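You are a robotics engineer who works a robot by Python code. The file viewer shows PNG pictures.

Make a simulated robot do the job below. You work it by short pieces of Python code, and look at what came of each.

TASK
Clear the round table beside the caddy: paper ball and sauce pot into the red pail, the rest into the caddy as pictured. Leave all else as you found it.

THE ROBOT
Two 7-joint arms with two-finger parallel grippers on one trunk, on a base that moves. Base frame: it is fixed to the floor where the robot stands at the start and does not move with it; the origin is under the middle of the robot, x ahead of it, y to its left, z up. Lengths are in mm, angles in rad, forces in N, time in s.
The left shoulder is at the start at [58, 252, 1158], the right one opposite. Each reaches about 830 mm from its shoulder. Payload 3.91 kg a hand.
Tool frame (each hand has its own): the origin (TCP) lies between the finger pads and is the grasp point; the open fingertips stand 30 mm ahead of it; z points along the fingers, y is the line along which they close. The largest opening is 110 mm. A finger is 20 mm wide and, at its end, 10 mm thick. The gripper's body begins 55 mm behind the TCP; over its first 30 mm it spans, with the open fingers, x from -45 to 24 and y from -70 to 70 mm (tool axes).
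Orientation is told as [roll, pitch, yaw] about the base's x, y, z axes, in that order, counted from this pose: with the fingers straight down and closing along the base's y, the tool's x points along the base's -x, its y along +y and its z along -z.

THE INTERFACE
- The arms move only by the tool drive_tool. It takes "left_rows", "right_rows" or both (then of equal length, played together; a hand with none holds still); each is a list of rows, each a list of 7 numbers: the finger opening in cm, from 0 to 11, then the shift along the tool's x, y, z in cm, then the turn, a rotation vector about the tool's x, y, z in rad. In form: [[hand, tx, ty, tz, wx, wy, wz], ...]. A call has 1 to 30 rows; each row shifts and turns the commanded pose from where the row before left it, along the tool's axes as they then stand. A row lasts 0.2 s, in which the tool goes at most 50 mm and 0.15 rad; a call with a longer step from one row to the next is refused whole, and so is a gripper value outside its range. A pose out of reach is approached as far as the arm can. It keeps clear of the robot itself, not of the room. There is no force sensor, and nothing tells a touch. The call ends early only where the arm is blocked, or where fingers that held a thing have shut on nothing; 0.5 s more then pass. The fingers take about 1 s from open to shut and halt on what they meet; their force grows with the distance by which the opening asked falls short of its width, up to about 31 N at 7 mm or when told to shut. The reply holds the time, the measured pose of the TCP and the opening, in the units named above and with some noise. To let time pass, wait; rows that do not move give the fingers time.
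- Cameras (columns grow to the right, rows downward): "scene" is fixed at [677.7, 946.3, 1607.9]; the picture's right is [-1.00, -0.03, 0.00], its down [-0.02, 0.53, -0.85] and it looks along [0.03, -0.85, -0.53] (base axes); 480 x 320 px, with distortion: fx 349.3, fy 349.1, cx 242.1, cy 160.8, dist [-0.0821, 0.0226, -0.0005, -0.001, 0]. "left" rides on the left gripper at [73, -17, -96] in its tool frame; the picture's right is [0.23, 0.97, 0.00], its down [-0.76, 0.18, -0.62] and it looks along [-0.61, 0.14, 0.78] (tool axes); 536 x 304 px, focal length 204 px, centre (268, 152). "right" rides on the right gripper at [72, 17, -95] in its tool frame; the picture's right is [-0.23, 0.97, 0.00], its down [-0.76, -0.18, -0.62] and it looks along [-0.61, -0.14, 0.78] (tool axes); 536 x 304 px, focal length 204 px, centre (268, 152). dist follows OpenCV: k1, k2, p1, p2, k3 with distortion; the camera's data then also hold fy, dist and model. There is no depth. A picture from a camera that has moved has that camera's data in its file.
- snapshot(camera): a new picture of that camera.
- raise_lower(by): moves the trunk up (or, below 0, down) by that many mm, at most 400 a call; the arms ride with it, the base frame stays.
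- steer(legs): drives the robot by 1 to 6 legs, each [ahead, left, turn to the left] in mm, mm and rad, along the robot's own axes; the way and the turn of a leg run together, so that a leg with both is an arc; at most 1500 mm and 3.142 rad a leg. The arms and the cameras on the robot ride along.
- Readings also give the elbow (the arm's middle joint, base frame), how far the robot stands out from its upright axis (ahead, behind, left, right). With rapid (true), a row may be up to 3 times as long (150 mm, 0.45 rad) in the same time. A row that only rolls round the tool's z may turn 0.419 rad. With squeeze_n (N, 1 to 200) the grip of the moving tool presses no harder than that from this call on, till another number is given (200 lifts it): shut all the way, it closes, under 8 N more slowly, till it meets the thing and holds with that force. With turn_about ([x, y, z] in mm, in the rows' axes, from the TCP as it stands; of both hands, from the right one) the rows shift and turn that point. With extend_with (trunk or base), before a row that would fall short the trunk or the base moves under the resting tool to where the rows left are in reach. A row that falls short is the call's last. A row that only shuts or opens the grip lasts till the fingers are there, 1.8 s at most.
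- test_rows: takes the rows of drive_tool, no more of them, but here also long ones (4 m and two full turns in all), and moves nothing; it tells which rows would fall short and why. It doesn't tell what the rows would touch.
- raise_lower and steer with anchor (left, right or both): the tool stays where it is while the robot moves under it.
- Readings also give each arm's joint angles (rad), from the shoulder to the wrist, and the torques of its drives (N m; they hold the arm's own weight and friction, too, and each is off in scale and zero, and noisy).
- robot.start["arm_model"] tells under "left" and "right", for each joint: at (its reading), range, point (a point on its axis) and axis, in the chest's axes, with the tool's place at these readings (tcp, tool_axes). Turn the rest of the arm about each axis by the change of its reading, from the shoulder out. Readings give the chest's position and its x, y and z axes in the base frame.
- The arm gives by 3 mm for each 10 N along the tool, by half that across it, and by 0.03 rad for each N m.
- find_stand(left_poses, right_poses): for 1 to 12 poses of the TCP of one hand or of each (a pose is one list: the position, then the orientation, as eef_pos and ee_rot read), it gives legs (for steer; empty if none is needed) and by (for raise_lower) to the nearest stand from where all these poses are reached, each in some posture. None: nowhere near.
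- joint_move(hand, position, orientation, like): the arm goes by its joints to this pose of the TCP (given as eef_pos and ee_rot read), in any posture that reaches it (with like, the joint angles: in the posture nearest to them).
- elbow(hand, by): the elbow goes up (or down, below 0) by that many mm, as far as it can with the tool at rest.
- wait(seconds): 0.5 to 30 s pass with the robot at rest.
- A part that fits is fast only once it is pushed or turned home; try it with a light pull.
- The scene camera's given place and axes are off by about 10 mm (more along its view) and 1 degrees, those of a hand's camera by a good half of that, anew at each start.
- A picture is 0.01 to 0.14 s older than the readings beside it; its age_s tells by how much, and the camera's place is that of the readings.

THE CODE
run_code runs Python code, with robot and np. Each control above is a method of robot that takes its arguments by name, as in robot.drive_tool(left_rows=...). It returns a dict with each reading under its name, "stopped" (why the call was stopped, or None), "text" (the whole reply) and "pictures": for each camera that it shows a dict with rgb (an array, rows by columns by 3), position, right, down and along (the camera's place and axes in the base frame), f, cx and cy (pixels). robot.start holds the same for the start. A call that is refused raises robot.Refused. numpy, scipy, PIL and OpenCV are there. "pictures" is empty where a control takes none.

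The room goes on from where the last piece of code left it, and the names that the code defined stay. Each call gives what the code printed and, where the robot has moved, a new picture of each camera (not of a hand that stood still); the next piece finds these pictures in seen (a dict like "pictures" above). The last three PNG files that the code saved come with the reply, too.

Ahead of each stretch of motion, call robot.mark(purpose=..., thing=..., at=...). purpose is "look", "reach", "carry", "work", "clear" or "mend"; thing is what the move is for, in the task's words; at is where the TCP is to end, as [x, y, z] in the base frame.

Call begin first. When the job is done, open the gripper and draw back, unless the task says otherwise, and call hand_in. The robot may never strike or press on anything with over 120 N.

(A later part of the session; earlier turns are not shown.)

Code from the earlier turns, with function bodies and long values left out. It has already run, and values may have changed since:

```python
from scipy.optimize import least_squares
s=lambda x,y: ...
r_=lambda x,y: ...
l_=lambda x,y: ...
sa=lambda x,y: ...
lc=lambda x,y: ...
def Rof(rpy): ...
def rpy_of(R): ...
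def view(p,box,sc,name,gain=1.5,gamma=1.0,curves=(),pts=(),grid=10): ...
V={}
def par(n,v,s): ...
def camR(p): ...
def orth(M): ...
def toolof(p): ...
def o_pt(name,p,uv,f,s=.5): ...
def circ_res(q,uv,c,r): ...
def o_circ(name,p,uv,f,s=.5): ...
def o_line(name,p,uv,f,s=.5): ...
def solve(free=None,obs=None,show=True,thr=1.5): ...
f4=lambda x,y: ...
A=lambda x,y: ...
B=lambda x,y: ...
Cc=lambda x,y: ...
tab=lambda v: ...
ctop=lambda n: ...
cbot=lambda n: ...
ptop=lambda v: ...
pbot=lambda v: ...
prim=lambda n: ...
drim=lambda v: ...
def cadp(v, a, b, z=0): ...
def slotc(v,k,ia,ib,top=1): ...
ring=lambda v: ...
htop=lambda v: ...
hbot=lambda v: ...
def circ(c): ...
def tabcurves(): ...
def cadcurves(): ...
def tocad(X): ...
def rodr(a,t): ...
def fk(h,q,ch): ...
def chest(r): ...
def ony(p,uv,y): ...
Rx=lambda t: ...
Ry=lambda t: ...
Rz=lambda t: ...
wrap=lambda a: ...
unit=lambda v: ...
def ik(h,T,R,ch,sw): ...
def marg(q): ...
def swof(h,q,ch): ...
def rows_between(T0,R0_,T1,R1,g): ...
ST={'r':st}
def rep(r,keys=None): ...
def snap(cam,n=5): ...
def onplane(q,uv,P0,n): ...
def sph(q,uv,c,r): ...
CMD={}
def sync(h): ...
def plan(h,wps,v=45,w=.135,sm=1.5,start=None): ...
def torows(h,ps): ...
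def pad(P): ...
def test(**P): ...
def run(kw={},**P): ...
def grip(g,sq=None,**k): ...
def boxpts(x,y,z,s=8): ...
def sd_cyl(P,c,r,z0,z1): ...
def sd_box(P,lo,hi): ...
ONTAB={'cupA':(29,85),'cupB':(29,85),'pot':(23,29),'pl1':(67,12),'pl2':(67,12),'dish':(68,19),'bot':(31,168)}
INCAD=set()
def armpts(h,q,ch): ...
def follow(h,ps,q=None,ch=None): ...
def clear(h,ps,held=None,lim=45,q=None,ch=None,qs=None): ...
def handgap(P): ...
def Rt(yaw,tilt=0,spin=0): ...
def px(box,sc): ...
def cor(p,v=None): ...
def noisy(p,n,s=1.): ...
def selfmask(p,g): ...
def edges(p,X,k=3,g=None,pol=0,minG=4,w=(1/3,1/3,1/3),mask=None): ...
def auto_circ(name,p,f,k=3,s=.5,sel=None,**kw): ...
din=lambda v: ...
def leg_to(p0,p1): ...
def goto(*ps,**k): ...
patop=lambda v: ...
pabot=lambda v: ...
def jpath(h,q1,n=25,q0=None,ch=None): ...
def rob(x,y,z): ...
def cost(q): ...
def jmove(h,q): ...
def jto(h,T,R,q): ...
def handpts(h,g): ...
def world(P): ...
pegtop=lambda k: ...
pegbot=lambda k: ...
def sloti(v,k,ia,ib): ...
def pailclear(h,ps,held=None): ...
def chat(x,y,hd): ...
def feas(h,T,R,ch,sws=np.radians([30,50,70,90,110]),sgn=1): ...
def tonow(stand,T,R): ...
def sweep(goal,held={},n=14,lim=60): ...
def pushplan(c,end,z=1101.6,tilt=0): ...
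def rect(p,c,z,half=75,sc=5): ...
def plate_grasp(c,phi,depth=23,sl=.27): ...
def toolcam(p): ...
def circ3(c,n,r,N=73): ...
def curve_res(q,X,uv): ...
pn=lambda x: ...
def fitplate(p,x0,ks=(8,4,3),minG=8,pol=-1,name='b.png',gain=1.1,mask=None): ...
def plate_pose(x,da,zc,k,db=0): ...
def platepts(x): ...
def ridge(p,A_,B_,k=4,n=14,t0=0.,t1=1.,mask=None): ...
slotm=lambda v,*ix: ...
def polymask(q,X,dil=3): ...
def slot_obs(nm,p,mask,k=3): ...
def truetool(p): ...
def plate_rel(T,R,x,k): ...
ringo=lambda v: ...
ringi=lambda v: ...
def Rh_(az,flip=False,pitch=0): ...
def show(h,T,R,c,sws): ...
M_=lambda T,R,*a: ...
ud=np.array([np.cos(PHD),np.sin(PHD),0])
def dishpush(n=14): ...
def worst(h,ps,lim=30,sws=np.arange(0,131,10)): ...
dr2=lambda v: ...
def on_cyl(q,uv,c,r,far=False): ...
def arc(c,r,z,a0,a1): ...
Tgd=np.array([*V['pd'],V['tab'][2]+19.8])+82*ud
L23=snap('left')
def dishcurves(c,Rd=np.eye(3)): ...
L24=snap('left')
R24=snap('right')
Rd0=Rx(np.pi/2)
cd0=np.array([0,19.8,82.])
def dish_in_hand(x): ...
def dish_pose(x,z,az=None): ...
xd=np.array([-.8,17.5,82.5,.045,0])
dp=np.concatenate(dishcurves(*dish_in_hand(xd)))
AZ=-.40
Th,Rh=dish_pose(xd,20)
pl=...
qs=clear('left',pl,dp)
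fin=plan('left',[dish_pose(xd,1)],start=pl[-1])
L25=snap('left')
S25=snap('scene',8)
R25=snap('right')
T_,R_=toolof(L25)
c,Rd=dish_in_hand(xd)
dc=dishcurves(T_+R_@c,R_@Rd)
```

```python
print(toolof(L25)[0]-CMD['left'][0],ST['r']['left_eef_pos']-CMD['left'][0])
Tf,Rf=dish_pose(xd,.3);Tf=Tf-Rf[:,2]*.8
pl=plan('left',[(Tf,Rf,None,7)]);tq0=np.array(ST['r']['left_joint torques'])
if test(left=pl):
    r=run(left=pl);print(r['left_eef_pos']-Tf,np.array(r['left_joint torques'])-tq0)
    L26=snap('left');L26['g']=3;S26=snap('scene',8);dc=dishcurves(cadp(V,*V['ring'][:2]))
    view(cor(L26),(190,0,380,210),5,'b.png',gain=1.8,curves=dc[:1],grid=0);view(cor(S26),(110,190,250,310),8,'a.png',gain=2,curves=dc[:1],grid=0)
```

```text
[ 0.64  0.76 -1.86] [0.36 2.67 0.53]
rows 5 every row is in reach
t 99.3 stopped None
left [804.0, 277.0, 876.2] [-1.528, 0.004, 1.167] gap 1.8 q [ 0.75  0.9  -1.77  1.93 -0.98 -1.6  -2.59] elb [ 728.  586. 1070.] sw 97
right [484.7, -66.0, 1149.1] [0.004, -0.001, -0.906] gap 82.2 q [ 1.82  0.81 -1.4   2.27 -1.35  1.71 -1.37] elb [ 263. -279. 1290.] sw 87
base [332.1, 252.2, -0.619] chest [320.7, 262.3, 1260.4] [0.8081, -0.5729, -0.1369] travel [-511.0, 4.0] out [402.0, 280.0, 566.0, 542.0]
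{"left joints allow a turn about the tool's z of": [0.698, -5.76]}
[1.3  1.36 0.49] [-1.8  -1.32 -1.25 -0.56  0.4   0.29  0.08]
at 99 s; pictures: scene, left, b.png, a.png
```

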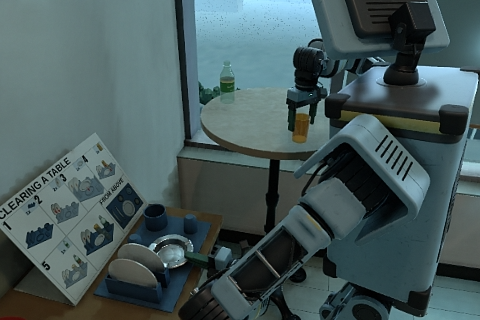

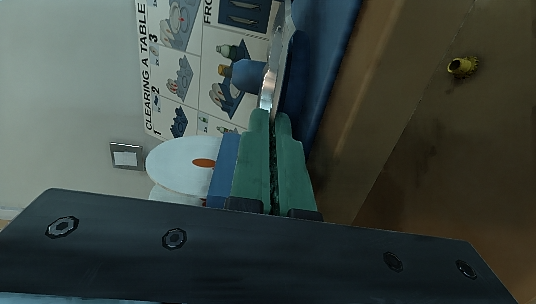

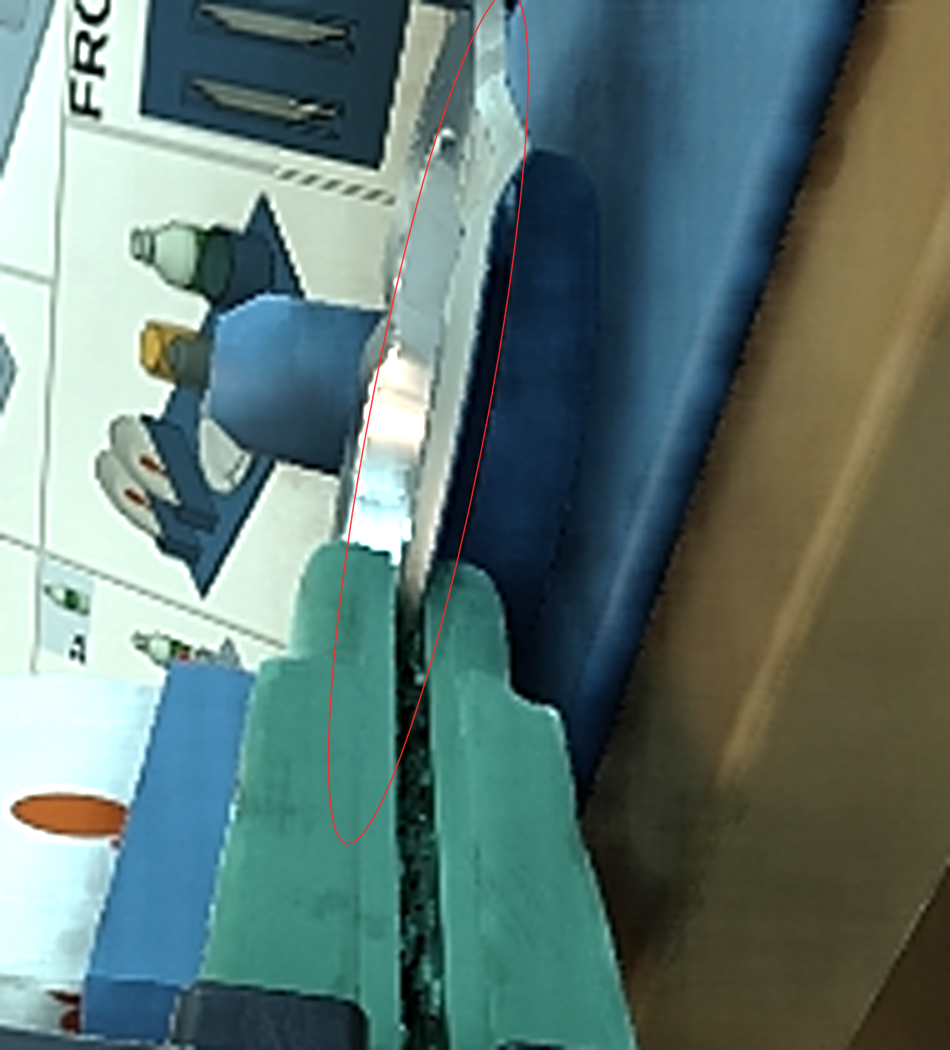

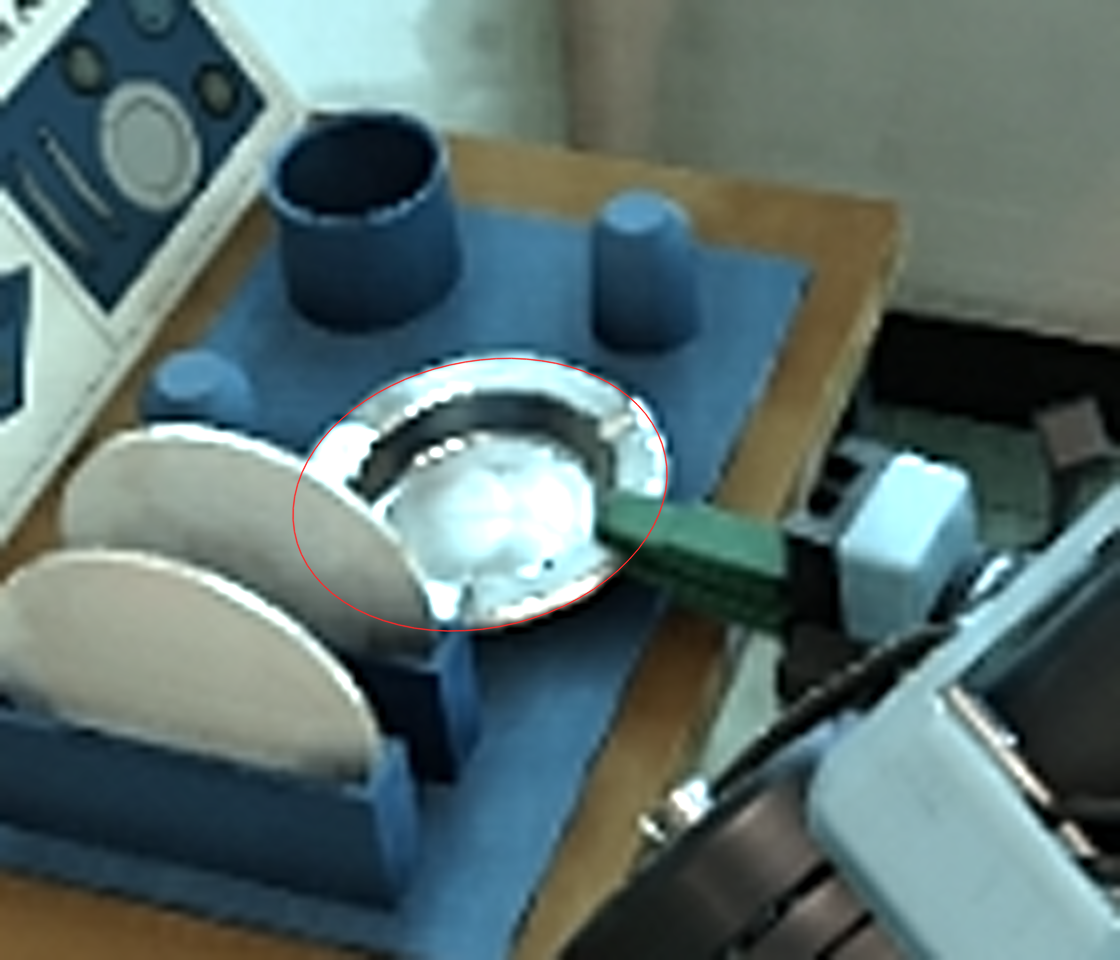

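```python
INCAD.add('dish');ONTAB.pop('cupA',None)
cupR=np.r_[circ3([0,0,-3],[0,0,1],29,25),circ3([0,0,82],[0,0,1],24,25)]
def handover(x,y,z,az,pt):
    H=rob(x,y,z);Rr_=Rh_(az,True,-pt);Rl=Rh_(az-np.pi,False,pt);u=Rr_[:,2];return (H-39*u,Rr_),(H+37*u,Rl),u
Tf,Rf=CMD['left'];Tc_,Rc_=CMD['right'];ch=chest(ST['r'])
for hv in[(380,40,1240,.95,0),(380,40,1240,.85,.15),(360,0,1250,.95,.15),(380,80,1240,.95,.0),(380,80,1240,.8,.2),(380,40,1240,1.05,-.1)]:
    hr,hl,u=handover(*hv);print(hv)
    pr=plan('right',[(Tc_+[0,0,30],None,None,20),hr]);pl=plan('left',[(Tf-30*Rf[:,2],None,None,14),(Tf-45*Rf[:,2]+[0,0,60],None),(hl[0]+65*u,hl[1],76)],start=(Tf,Rf,13))
    clear('right',pr,cupR,lim=90);clear('left',pl,lim=10)
```

```text
(380, 40, 1240, 0.95, 0)
right clear: fing-table 58@0, held-table 6@0, arm-table -10@14 | qend [ 1.12  0.68 -0.91  2.07 -1.08  0.57 -2.27] minmarg 0.25 sw 61 err 0
left clear: fing-trolley 4@0, fing-ring -9@0 | qend [ 2.03  1.13 -2.02  2.05 -2.86 -0.72 -0.3 ] minmarg 0.00 sw 101 err 0
(380, 40, 1240, 0.85, 0.15)
right clear: fing-table 58@0, held-table 6@0, arm-table -41@15 | qend [ 0.99  0.67 -0.88  2.14 -1.14  0.38 -2.32] minmarg 0.24 sw 58 err 0
left clear: fing-trolley 4@0, fing-ring -9@0 | qend [ 2.33  0.99 -2.28  1.94 -2.86 -0.87 -0.23] minmarg 0.01 sw 111 err 0
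(360, 0, 1250, 0.95, 0.15)
right clear: fing-table 58@0, held-table 6@0, arm-table -33@15 | qend [ 0.94  0.77 -0.78  2.15 -0.84  0.53 -2.53] minmarg 0.25 sw 59 err 0
left clear: fing-trolley 4@0, fing-ring -9@0 | qend [ 1.85  1.1  -1.62  2.14 -0.24  0.56 -2.84] minmarg 0.00 sw 91 err 22
(380, 80, 1240, 0.95, 0.0)
right clear: fing-table 58@0, held-table 6@0, arm-table -12@14 | qend [ 1.16  0.57 -0.97  2.03 -1.23  0.53 -2.16] minmarg 0.25 sw 60 err 0
left clear: fing-trolley 4@0, fing-ring -9@0 | qend [ 2.17  1.2  -2.18  2.01 -2.86 -0.85 -0.3 ] minmarg 0.00 sw 103 err 0
(380, 80, 1240, 0.8, 0.2)
right clear: fing-table 58@0, held-table 6@0, arm-table -33@16, body-table 80@16 | qend [ 1.07  0.6  -1.05  2.13 -1.4   0.18 -2.11] minmarg 0.22 sw 61 err 0
left clear: fing-trolley 4@0, fing-ring -9@0 | qend [ 2.5   0.94 -2.51  1.84 -2.81 -1.06 -0.28] minmarg 0.00 sw 118 err 6
(380, 40, 1240, 1.05, -0.1)
right clear: fing-table 58@0, held-table 6@0, arm-table 7@14 | qend [ 1.2   0.64 -0.92  1.98 -1.01  0.75 -2.3 ] minmarg 0.25 sw 61 err 0
left clear: fing-trolley 4@0, fing-ring -9@0 | qend [ 1.79  1.21 -1.82  2.15 -2.78 -0.59 -0.45] minmarg 0.05 sw 97 err 0
at 99 s; pictures: none, as the robot has not moved
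```

```python
cupL=np.r_[circ3([0,0,-6],[0,0,1],24,25),circ3([0,0,79],[0,0,1],29,25)]
Pg=lambda k,z:cadp(V,*V['peg'][2*k:2*k+2],z)
for hv in[(390,70,1270,1.0,-.35),(390,70,1290,1.0,-.25),(390,80,1230,1.0,-.55),(400,80,1250,1.1,-.45)]:
    hr,hl,u=handover(*hv);print(hv)
    pr=plan('right',[(Tc_+[0,0,30],None,None,20),hr]);pl=plan('left',[(Tf-30*Rf[:,2],None,None,14),(Tf-45*Rf[:,2]+[0,0,60],None),(hl[0]+65*u,hl[1],76)],start=(Tf,Rf,13))
    p3=plan('left',[hl,(Pg(1,190),Rt(-.3)),(Pg(1,80),Rt(-.3))],start=pl[-1])
    clear('right',pr,cupR,lim=90);qs=clear('left',pl,lim=10);clear('left',p3,lim=10,q=qs[-1]);test(right=pr,left=pl);test(left=pl+p3)
```

```text
(390, 70, 1270, 1.0, -0.35)
right clear: fing-table 58@0, held-table 6@0, arm-table 76@12 | qend [ 1.48  0.54 -1.    1.91 -1.23  0.89 -1.93] minmarg 0.25 sw 65 err 0
left clear: fing-trolley 4@0, fing-ring -9@0 | qend [ 1.61  1.18 -1.73  2.01 -2.59 -0.86 -0.64] minmarg 0.12 sw 97 err 0
left clear:  | qend [ 2.46  0.34 -2.57  1.58 -2.86 -0.87  0.09] minmarg 0.00 sw 144 err 407
rows 19 every row is in reach
rows 39 left hand would fall short: row 21, 22, 23, 24, 25, 26, 27, 28, 29, 30 (row 21: joint 3, 5 at its end (1 is at the shoulder); short by 13.0 mm and 0.07 rad; another posture of the arm reaches the last pose; with extend_with the robot looks for a place from which the rows are in reach)
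(390, 70, 1290, 1.0, -0.25)
right clear: fing-table 57@0, held-table 5@0, arm-table 67@13 | qend [ 1.45  0.55 -0.96  1.92 -1.19  0.83 -1.97] minmarg 0.25 sw 63 err 0
left clear: fing-trolley 4@0, fing-ring -9@0 | qend [ 1.69  1.22 -1.67  2.04 -2.72 -0.78 -0.42] minmarg 0.07 sw 94 err 0
left clear:  | qend [ 2.46  0.34 -2.57  1.58 -2.86 -0.87  0.09] minmarg 0.00 sw 144 err 407
rows 19 every row is in reach
rows 38 left hand would fall short: row 21, 22, 23, 24, 25, 26, 27, 28, 29, 30 (row 21: joint 3, 5 at its end (1 is at the shoulder); short by 38.0 mm and 0.192 rad; another posture of the arm reaches the last pose; with extend_with the robot looks for a place from which the rows are in reach)
(390, 80, 1230, 1.0, -0.55)
right clear: fing-table 58@0, held-table 6@0 | qend [ 1.55  0.49 -1.09  1.88 -1.32  1.01 -1.85] minmarg 0.25 sw 69 err 0
left clear: fing-trolley 4@0, fing-ring -9@0 | qend [ 1.45  1.07 -1.81  1.9  -2.44 -1.11 -0.93] minmarg 0.21 sw 102 err 0
left clear:  | qend [ 2.46  0.34 -2.57  1.58 -2.86 -0.87  0.09] minmarg 0.00 sw 144 err 407
rows 19 every row is in reach
rows 41 left hand would fall short: row 21, 22, 23, 24, 25, 26, 27, 28, 29, 30 (row 21: joint 3, 5 at its end (1 is at the shoulder); short by 15.0 mm and 0.105 rad; another posture of the arm reaches the last pose; with extend_with the robot looks for a place from which the rows are in reach)
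(400, 80, 1250, 1.1, -0.45)
right clear: fing-table 58@0, held-table 6@0, arm-table 80@11 | qend [ 1.51  0.46 -1.02  1.77 -1.17  1.04 -2.07] minmarg 0.25 sw 64 err 0
left clear: fing-trolley 4@0, fing-ring -9@0 | qend [ 1.5   1.17 -1.75  2.02 -2.43 -0.91 -0.91] minmarg 0.16 sw 99 err 0
left clear:  | qend [ 2.46  0.34 -2.57  1.58 -2.86 -0.87  0.09] minmarg 0.00 sw 144 err 407
rows 18 every row is in reach
rows 39 left hand would fall short: row 21, 22, 23, 24, 25, 26, 27, 28, 29, 30 (row 21: joint 3, 5 at its end (1 is at the shoulder); short by 14.0 mm and 0.087 rad; another posture of the arm reaches the last pose; with extend_with the robot looks for a place from which the rows are in reach)
at 99 s; pictures: scene
```

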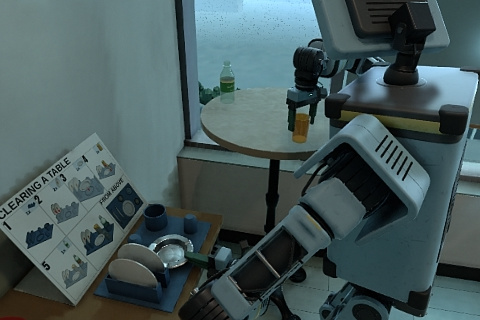

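```python
hr,hl0,u=handover(390,70,1270,1.0,-.35)
for roll in(1.57,2.2):
    Rl=hl0[1]@Rz(-roll);hl=(hl0[0],Rl);print('cam dir',Rl[:,0])
    p1=plan('left',[(Tf-30*Rf[:,2],None,None,14),(Tf-45*Rf[:,2]+[0,0,70],None)],start=(Tf,Rf,13));q1=follow('left',p1)[-1]
    for sw in(75,):
        qh=[q for q in ik('left',hl[0]+65*u,Rl,ch,np.radians(sw)) if q[5]>0 and q[1]<1.57][0];jp=jpath('left',qh,8,q1);print(qh,jp[2:]);print(np.array([p[0] for p in jp[1]]).round())
        pl=plan('left',[(Tf-30*Rf[:,2],None,None,14),(Tf-45*Rf[:,2]+[0,0,70],None)]+[(T,R,13+9*(i+1)) for i,(T,R,_) in enumerate(jp[1][1:-1])]+[(hl[0]+65*u,Rl,76)],start=(Tf,Rf,13))
        Rpg=Rt(-.5+roll);p3=plan('left',[hl,(Pg(1,190),Rpg),(Pg(1,80),Rpg)],start=pl[-1])
        qs=clear('left',pl,lim=50);clear('left',p3,cupL,lim=50,q=qs[-1]);test(left=pl);test(left=pl+p3)
```

```text
cam dir [0.18 0.29 0.94]
[ 0.9   1.09 -0.86  2.01  0.07  0.76 -1.78] (np.float64(133.0832449257009), np.float64(10.770356327897275))
[[ 761.  293.  948.]
 [ 780.  239.  937.]
 [ 789.  192.  940.]
 [ 789.  153.  961.]
 [ 782.  125. 1005.]
 [ 770.  113. 1070.]
 [ 756.  125. 1150.]
 [ 742.  164. 1235.]]
left clear: fing-trolley 4@0, fing-ring -9@0, body-trolley 24@0, fing-peg0 22@10 | qend [ 0.67  0.95 -0.54  2.01 -0.25  0.78 -1.5 ] minmarg 0.26 sw 62 err 0
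left clear: held-peg1 7@18, held-ring 9@19, fing-poster 38@19, fing-peg1 16@19, fing-ring 30@19, body-plate0 23@19, held-trolley 4@19, held-poster 35@19 | qend [ 1.44  0.74 -1.52  1.17 -1.7   1.37 -1.02] minmarg 0.45 sw 90 err 0
rows 24 every row is in reach
rows 44 every row is in reach
cam dir [ 0.64 -0.08  0.76]
[ 0.9   1.09 -0.86  2.01  0.07  0.76 -1.15] (np.float64(133.08038502080862), np.float64(10.769316848198628))
[[ 761.  293.  948.]
 [ 780.  239.  937.]
 [ 789.  192.  940.]
 [ 789.  153.  961.]
 [ 782.  125. 1005.]
 [ 770.  113. 1070.]
 [ 756.  125. 1150.]
 [ 742.  164. 1235.]]
left clear: fing-trolley 4@0, fing-ring -9@0, body-trolley 24@0, fing-peg0 23@10 | qend [ 0.8   1.04 -0.73  2.01 -0.05  0.76 -1.05] minmarg 0.27 sw 70 err 0
left clear: held-peg1 7@18, held-ring 9@19, fing-poster 38@19, fing-peg1 16@19, fing-ring 30@19, held-trolley 4@19, held-poster 35@19, body-plate0 44@19 | qend [ 1.54  0.74 -1.71  1.17 -1.59  1.29 -0.38] minmarg 0.47 sw 99 err 0
rows 27 every row is in reach
rows 47 every row is in reach
at 99 s; pictures: scene
```

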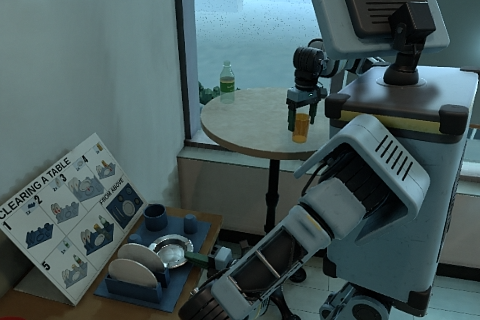

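```python
Rl=hl0[1]@Rz(-1.57);hl=(hl0[0],Rl)
robot.mark(purpose='clear',thing='ashtray',at=(Tf-45*Rf[:,2]).tolist())
r=grip(dict(left=13,right=0),sq=20)
L27=snap('left');L27['g']=13;R27=snap('right');R27['g']=56
view(cor(L27),(190,0,380,210),5,'b.png',gain=1.8,curves=dc[:1],grid=0)
view(cor(toolcam(R27)),(130,30,400,220),4,'c.png',gain=1.3,curves=[cupR[:25],cupR[25:]],grid=0)
w0=[(Tf-28*Rf[:,2],None,None,14),(Tf-45*Rf[:,2]+[0,0,90],None)]
q1=follow('left',plan('left',w0))[-1];qh=[q for q in ik('left',hl[0]+65*u,Rl,ch,np.radians(75)) if q[5]>0 and q[1]<1.57][0];jp=jpath('left',qh,8,q1)
X=np.array([p[0] for p in jp[1]]);X=.6*X+.4*np.linspace(X[0],X[-1],8)
pl=plan('left',w0+[(X[i+1],R,13+9*(i+1)) for i,(T,R,_) in enumerate(jp[1][1:-1])]+[(hl[0]+65*u,Rl,76)])
pr=plan('right',[(Tc_+[0,0,30],None,None,20),hr],w=.11);pr=[(Tc_,Rc_,0)]*(len(pl)-len(pr)-1)+pr
Rpg=Rt(1.15);p3=plan('left',[hl,(Pg(1,190),Rpg),(Pg(1,80),Rpg)],start=pl[-1])
clear('left',pl,lim=50);clear('right',pr,cupR,lim=90);handgap(dict(left=pl,right=pr));test(left=pl,right=pr);test(left=pl+p3)
```

```text
t 100.6 stopped None
left [803.1, 277.3, 875.9] [-1.528, 0.004, 1.167] gap 12.7 q [ 0.74  0.9  -1.77  1.93 -0.98 -1.6  -2.59] elb [ 722.  580. 1065.] sw 97
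right [484.4, -67.5, 1149.2] [0.004, -0.001, -0.906] gap 56.0 q [ 1.82  0.81 -1.4   2.27 -1.35  1.71 -1.37] elb [ 263. -279. 1290.] sw 87
base [332.1, 252.2, -0.619] chest [321.0, 262.1, 1260.3] [0.8081, -0.5729, -0.1373] travel [-511.0, 4.0] out [403.0, 280.0, 566.0, 542.0]
{"left joints allow a turn about the tool's z of": [0.698, -5.76], "right joints allow a turn about the tool's z of": [4.363, -1.571]}
left clear: fing-trolley 4@0, fing-ring -9@0, body-trolley 24@0 | qend [ 0.68  0.95 -0.55  2.02 -0.24  0.78 -1.51] minmarg 0.13 sw 63 err 0
right clear: fing-table 51@0, held-table -1@0, arm-table 76@22 | qend [ 1.48  0.54 -1.    1.91 -1.23  0.89 -1.93] minmarg 0.24 sw 65 err 0
hands apart [383. 381. 373. 355. 335. 323. 314. 308. 304. 306. 303. 298. 292. 278. 259. 229. 200. 173. 148. 123. 103.  89.  85.  86.]
rows 24 every row is in reach
rows 44 every row is in reach
at 101 s; pictures: scene, right, left, b.png, c.png
```

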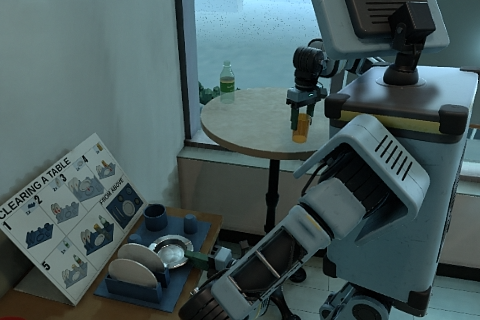

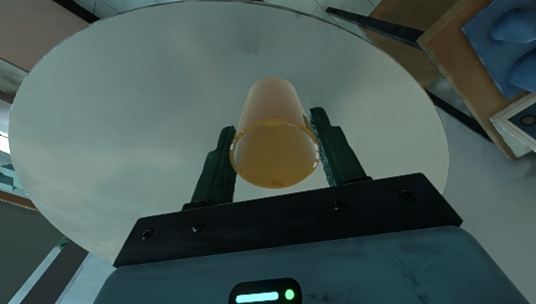

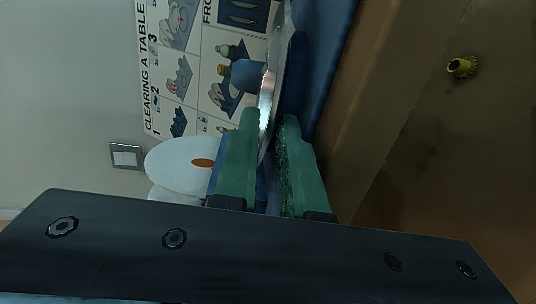

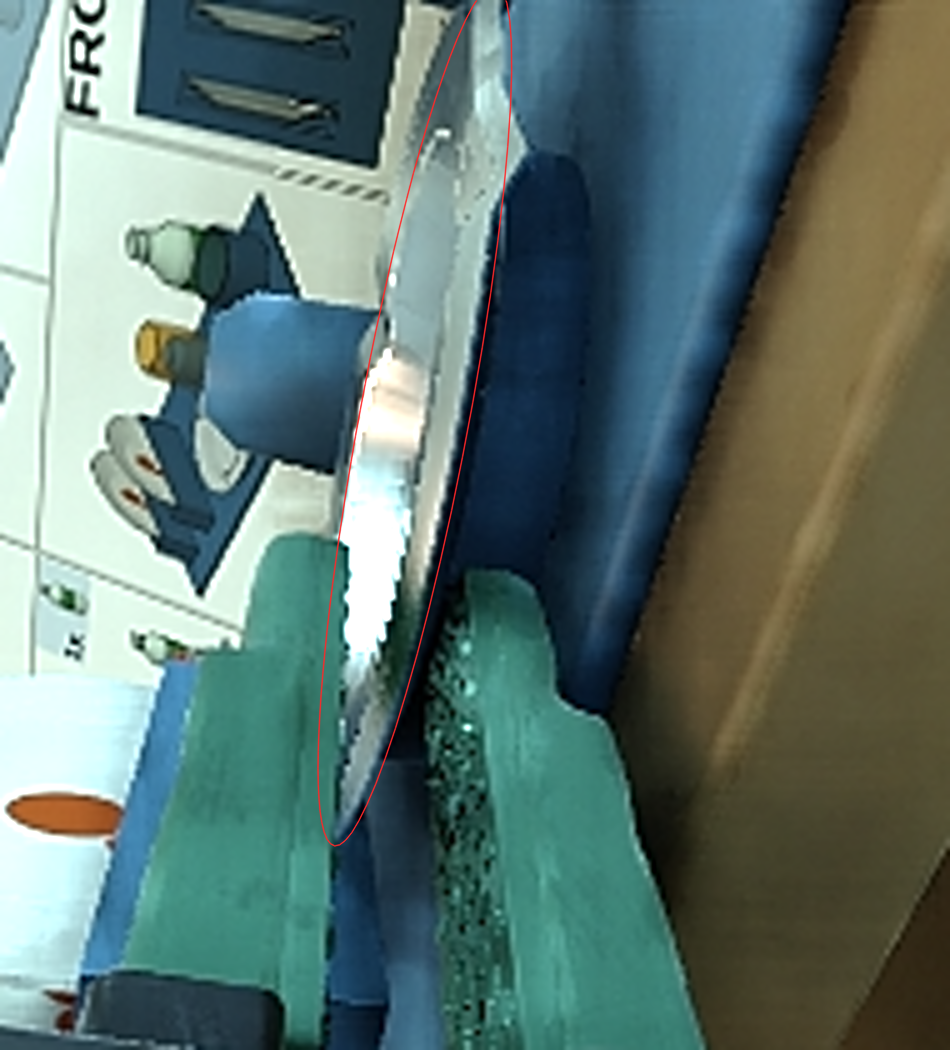

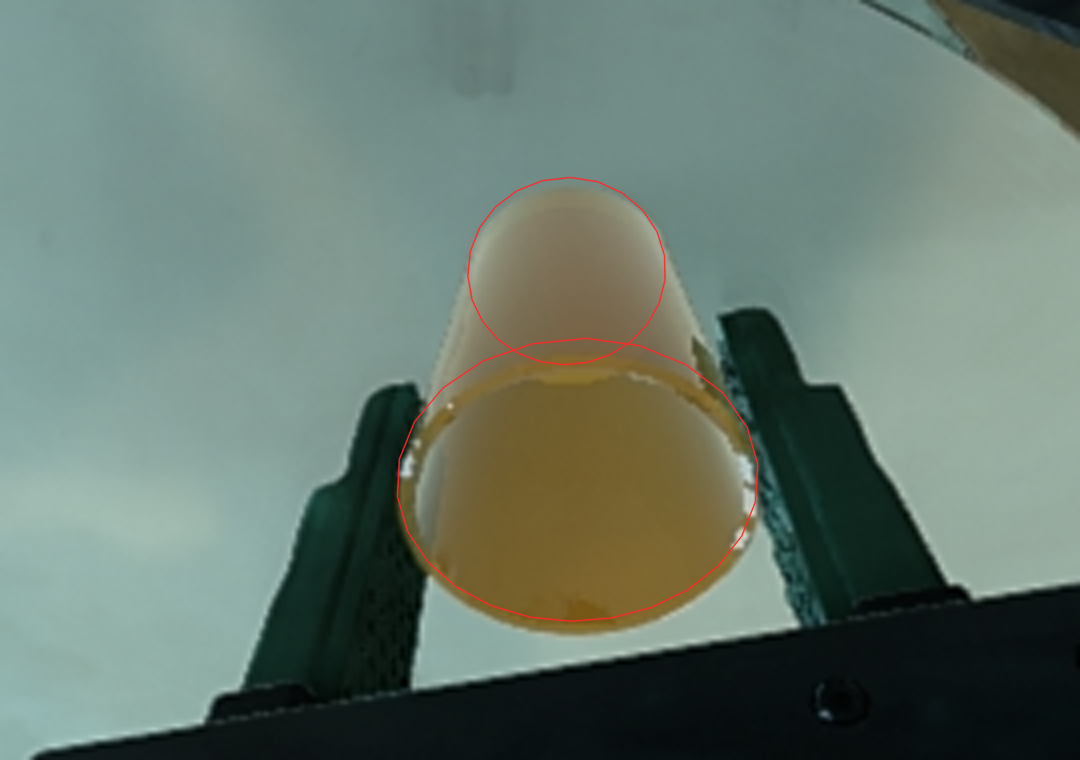

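```python
robot.mark(purpose='carry',thing='first tumbler',at=hr[0].tolist())
r=run(left=pl,right=pr)
L28=snap('left');L28['g']=76;R28=snap('right');R28['g']=56;S28=snap('scene')
def cupcurves(c,ax): return [circ3(c,ax,28.7),circ3(np.array(c)+84.7*unit(ax),ax,24)]
T_,R_=toolof(R28);cc=cupcurves(T_+R_@[-2,0,-3.5],R_[:,2])
view(cor(R28),(130,0,400,220),4,'c.png',gain=1.3,curves=cc,grid=0);view(cor(L28),(150,0,380,200),5,'b.png',gain=1.3,curves=cc,grid=0)
view(cor(S28),(110,190,250,310),7,'a.png',gain=2,curves=dc[:1],grid=0)
```

```text
t 105.9 stopped None
left [743.6, 164.9, 1235.5] [-3.137, 1.218, -2.144] gap 75.6 q [ 0.67  0.95 -0.53  2.01 -0.24  0.79 -1.5 ] elb [ 737.  596. 1097.] sw 62
right [671.0, 54.2, 1283.0] [1.22, -0.003, -0.569] gap 56.0 q [ 1.49  0.53 -1.    1.91 -1.23  0.89 -1.93] elb [ 348. -248. 1208.] sw 65
base [332.1, 252.2, -0.619] chest [320.7, 262.3, 1260.4] [0.8081, -0.5729, -0.1368] travel [-511.0, 4.0] out [450.0, 280.0, 594.0, 475.0]
{"left joints allow a turn about the tool's z of": [2.269, -5.236], "right joints allow a turn about the tool's z of": [6.283, -1.047]}
at 106 s; pictures: scene, right, left, c.png, b.png, a.png
```

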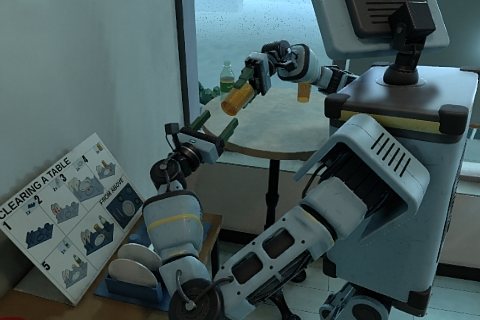

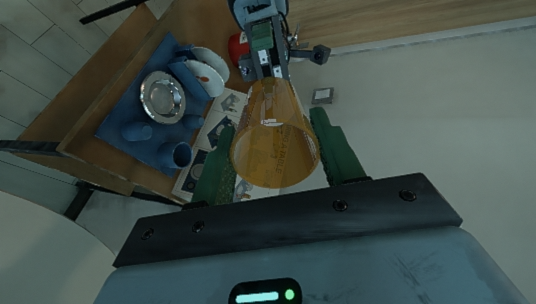

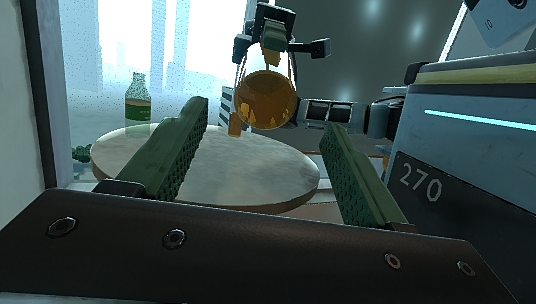

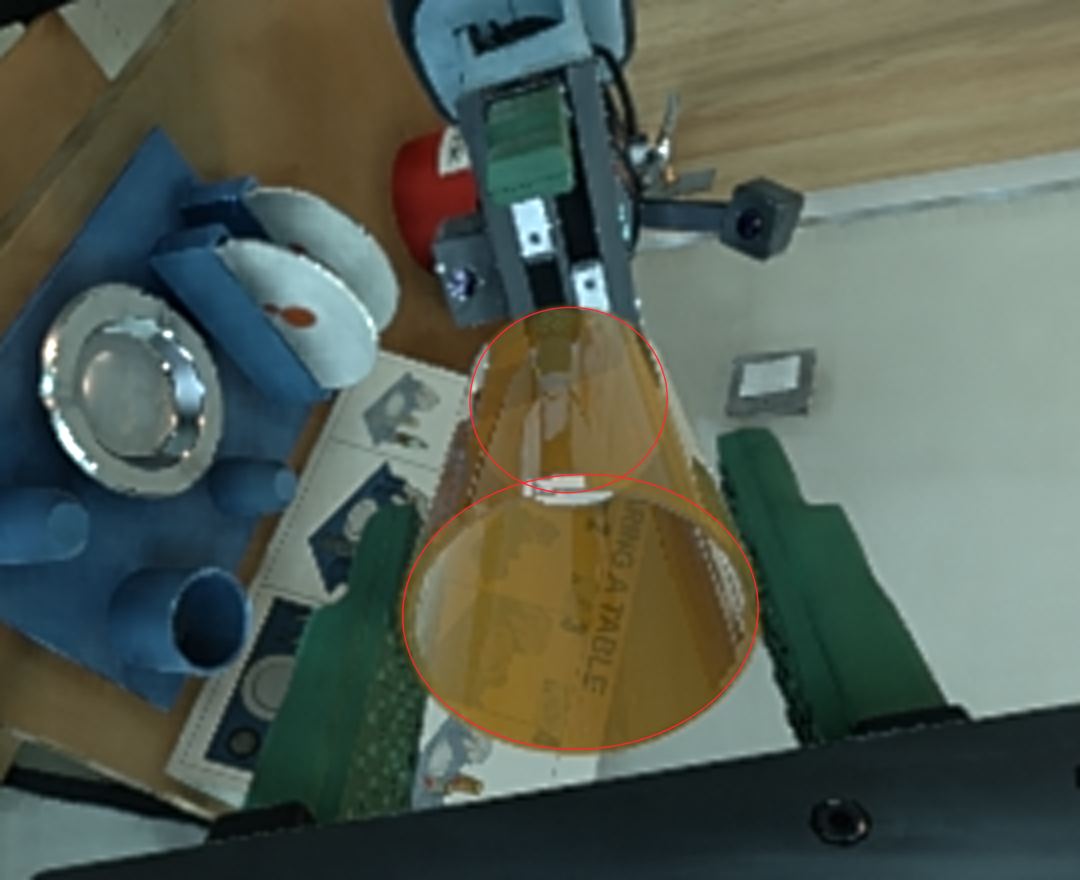

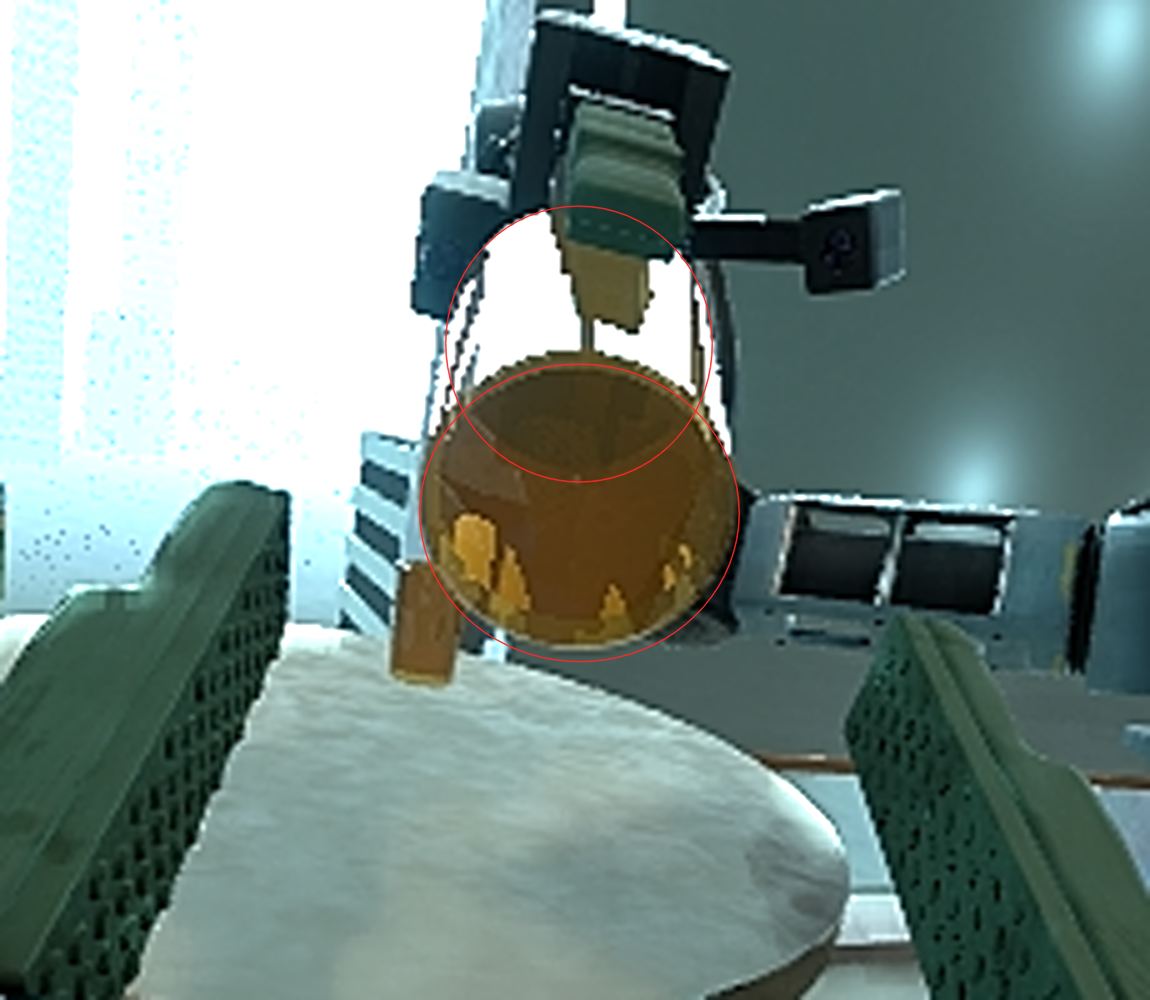

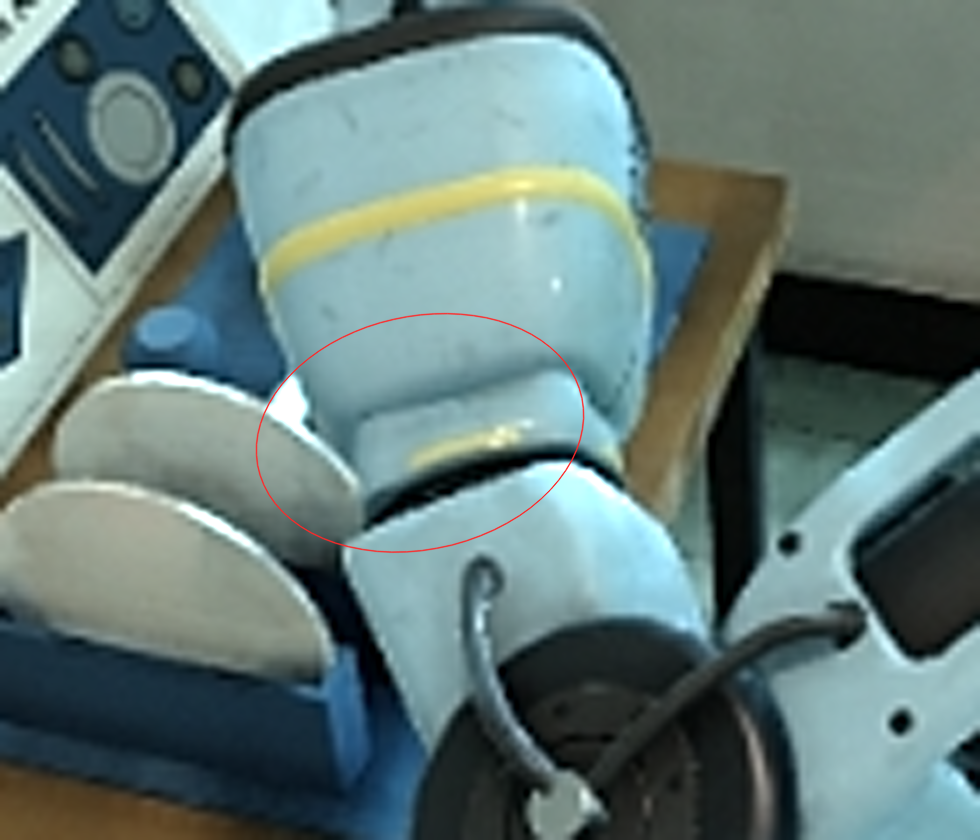

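```python
def fitcircle_tool(p,uv,c0,r,n=(0,0,1),sz=1.5):
    q=cor(toolcam(p));s=least_squares(lambda c:np.r_[curve_res(q,circ3(c,n,r,181),uv)/.5,(c[2]-c0[2])/sz],c0);print('circle',s.x,'rms %.2f'%(np.sqrt(np.mean(s.fun**2))*.5));return s.x
cb=fitcircle_tool(L28,px((150,0),5)([(420,505),(462,395),(580,350),(697,395),(740,500),(695,608),(580,649),(465,607)]),[0,0,59.],24)
assert np.linalg.norm(cb-[0,0,59])<6
Tl,Rl_=CMD['left'];Tl2=Tl+Rl_@(cb+[0,0,7]);HLoff=Tl2-hl[0];print(HLoff)
robot.mark(purpose='reach',thing='first tumbler',at=Tl2.tolist())
pl=plan('left',[(Tl+Rl_@[cb[0],cb[1],25],None,None,22),(Tl2,None,68,16)])
if test(left=pl):
    r=run(left=pl+[(Tl2,Rl_,0)],kw=dict(squeeze_n=20))
    L29=snap('left');L29['g']=50;view(cor(toolcam(L29)),(150,20,380,220),5,'b.png',gain=1.3,curves=cupcurves([0,0,77.7],[0,0,-1]),grid=0)
```

```text
circle [ 1.38 -2.03 57.63] rms 0.30
[ 2.15 -0.41  1.17]
rows 6 every row is in reach
t 108.3 stopped None
left [713.2, 113.3, 1260.2] [-3.136, 1.215, -2.134] gap 52.4 q [ 0.83  0.84 -0.66  2.05 -0.35  0.61 -1.41] elb [ 755.  549. 1091.] sw 59
right [672.2, 52.8, 1282.8] [1.218, -0.001, -0.569] gap 56.0 q [ 1.48  0.54 -1.    1.9  -1.23  0.89 -1.93] elb [ 346. -248. 1205.] sw 65
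base [332.1, 252.2, -0.619] chest [320.9, 262.1, 1260.4] [0.8081, -0.5729, -0.137] travel [-511.0, 4.0] out [451.0, 280.0, 567.0, 475.0]
{"left joints allow a turn about the tool's z of": [2.269, -5.585]}
at 108 s; pictures: scene, left, b.png
```

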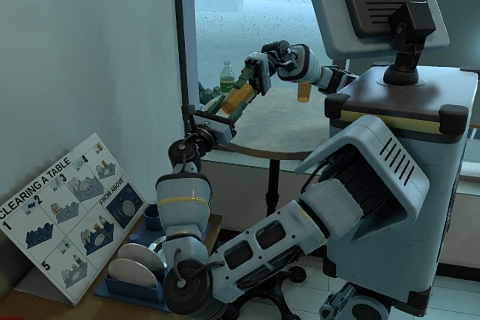

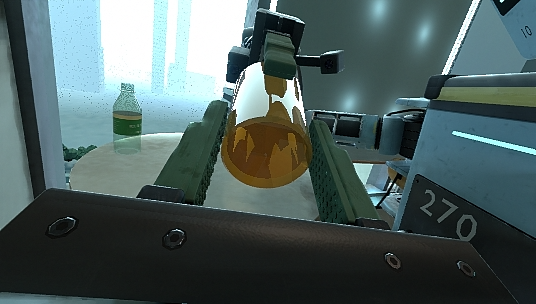

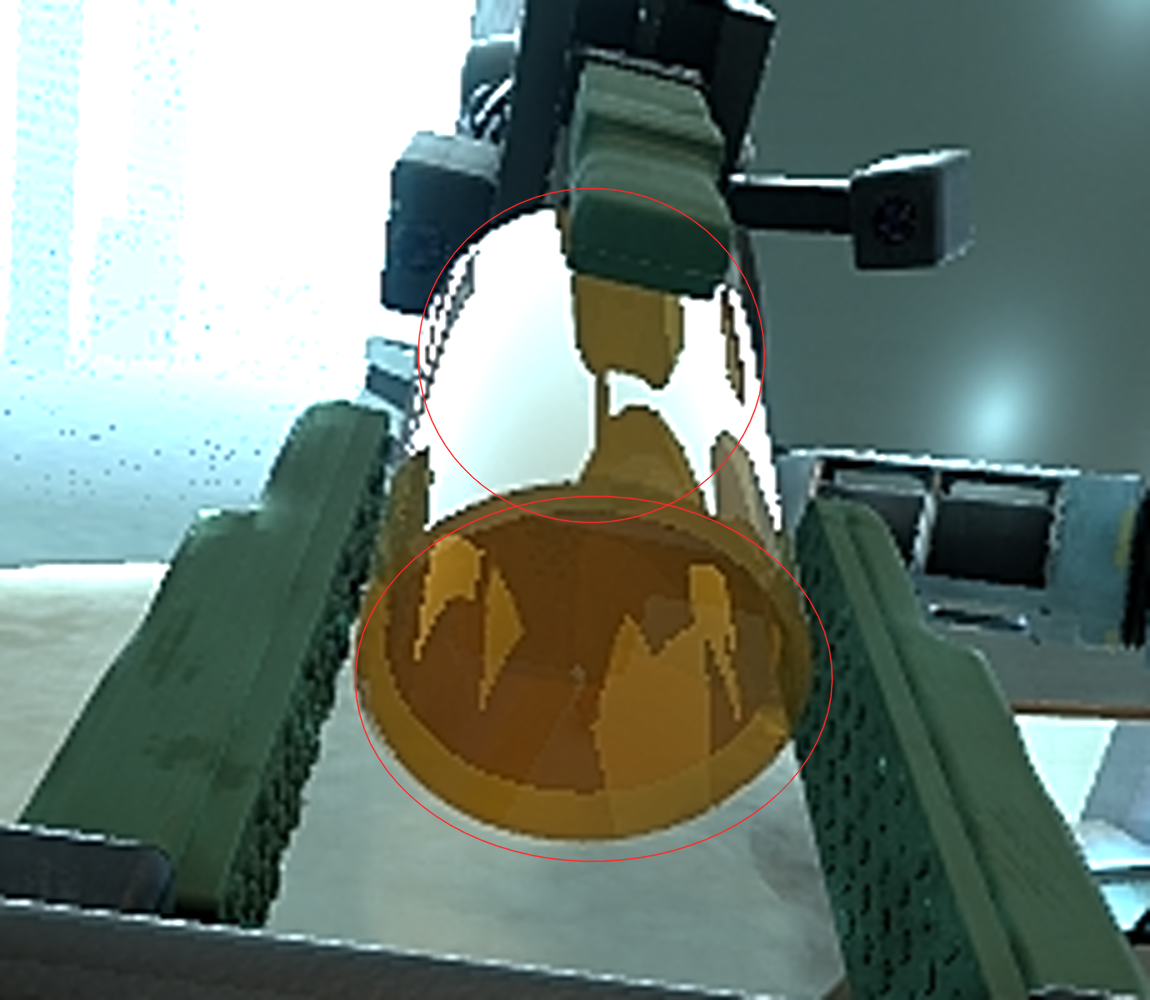

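```python
robot.mark(purpose='clear',thing='first tumbler',at=(hr[0]-50*u).tolist())
r=grip(dict(right=82))
L30=snap('left');L30['g']=52;view(cor(toolcam(L30)),(150,20,380,220),5,'b.png',gain=1.3,curves=cupcurves([0,0,77.7],[0,0,-1]),grid=0)
R30=snap('right');T_,R_=toolof(L30);view(cor(R30),(130,0,400,220),4,'c.png',gain=1.3,curves=cupcurves(T_+R_@[0,0,78],-R_[:,2]),grid=0)
RcB=Rt(-1.2);TcB=np.array([*V['cupB'],1150.]);Rpg=Rt(1.15)
pr=plan('right',[(hr[0]-45*u,None,None,25),(TcB+[0,0,65],RcB),(TcB,RcB,None,20)])
pl=plan('left',[(Tl2+25*u,None,None,16),(Pg(1,79+53+45),Rpg,None,38),(Pg(1,79+53+12),Rpg,None,20)],w=.125)
clear('right',pr,lim=80);clear('left',pl,cupL);handgap(dict(left=pl,right=pr));test(left=pl,right=pr)
```

```text
t 109.1 stopped None
left [713.4, 113.3, 1259.9] [-3.136, 1.214, -2.136] gap 52.4 q [ 0.83  0.84 -0.66  2.05 -0.35  0.61 -1.41] elb [ 755.  549. 1091.] sw 59
right [672.3, 52.8, 1282.9] [1.218, -0.003, -0.569] gap 82.4 q [ 1.48  0.54 -1.    1.9  -1.23  0.89 -1.93] elb [ 346. -248. 1205.] sw 65
base [332.1, 252.2, -0.619] chest [321.0, 262.1, 1260.4] [0.8081, -0.5729, -0.1371] travel [-511.0, 4.0] out [451.0, 280.0, 567.0, 475.0]
{"right joints allow a turn about the tool's z of": [6.283, -1.047]}
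right clear: arm-table 76@0, fing-cupB 12@15, fing-table 51@17, body-cupB 38@17 | qend [ 1.62  1.15 -1.18  1.42 -1.66  1.86 -2.31] minmarg 0.04 sw 75 err 0
left clear: held-peg1 13@20 | qend [ 1.51  0.78 -1.44  1.25 -1.7   1.51 -0.91] minmarg 0.45 sw 86 err 0
hands apart [ 42.  73. 114. 161. 210. 262. 315. 370. 427. 484. 544. 604. 660. 677. 681. 681. 683. 688. 693. 697. 698.]
rows 21 every row is in reach
at 109 s; pictures: scene, right, b.png, c.png
```

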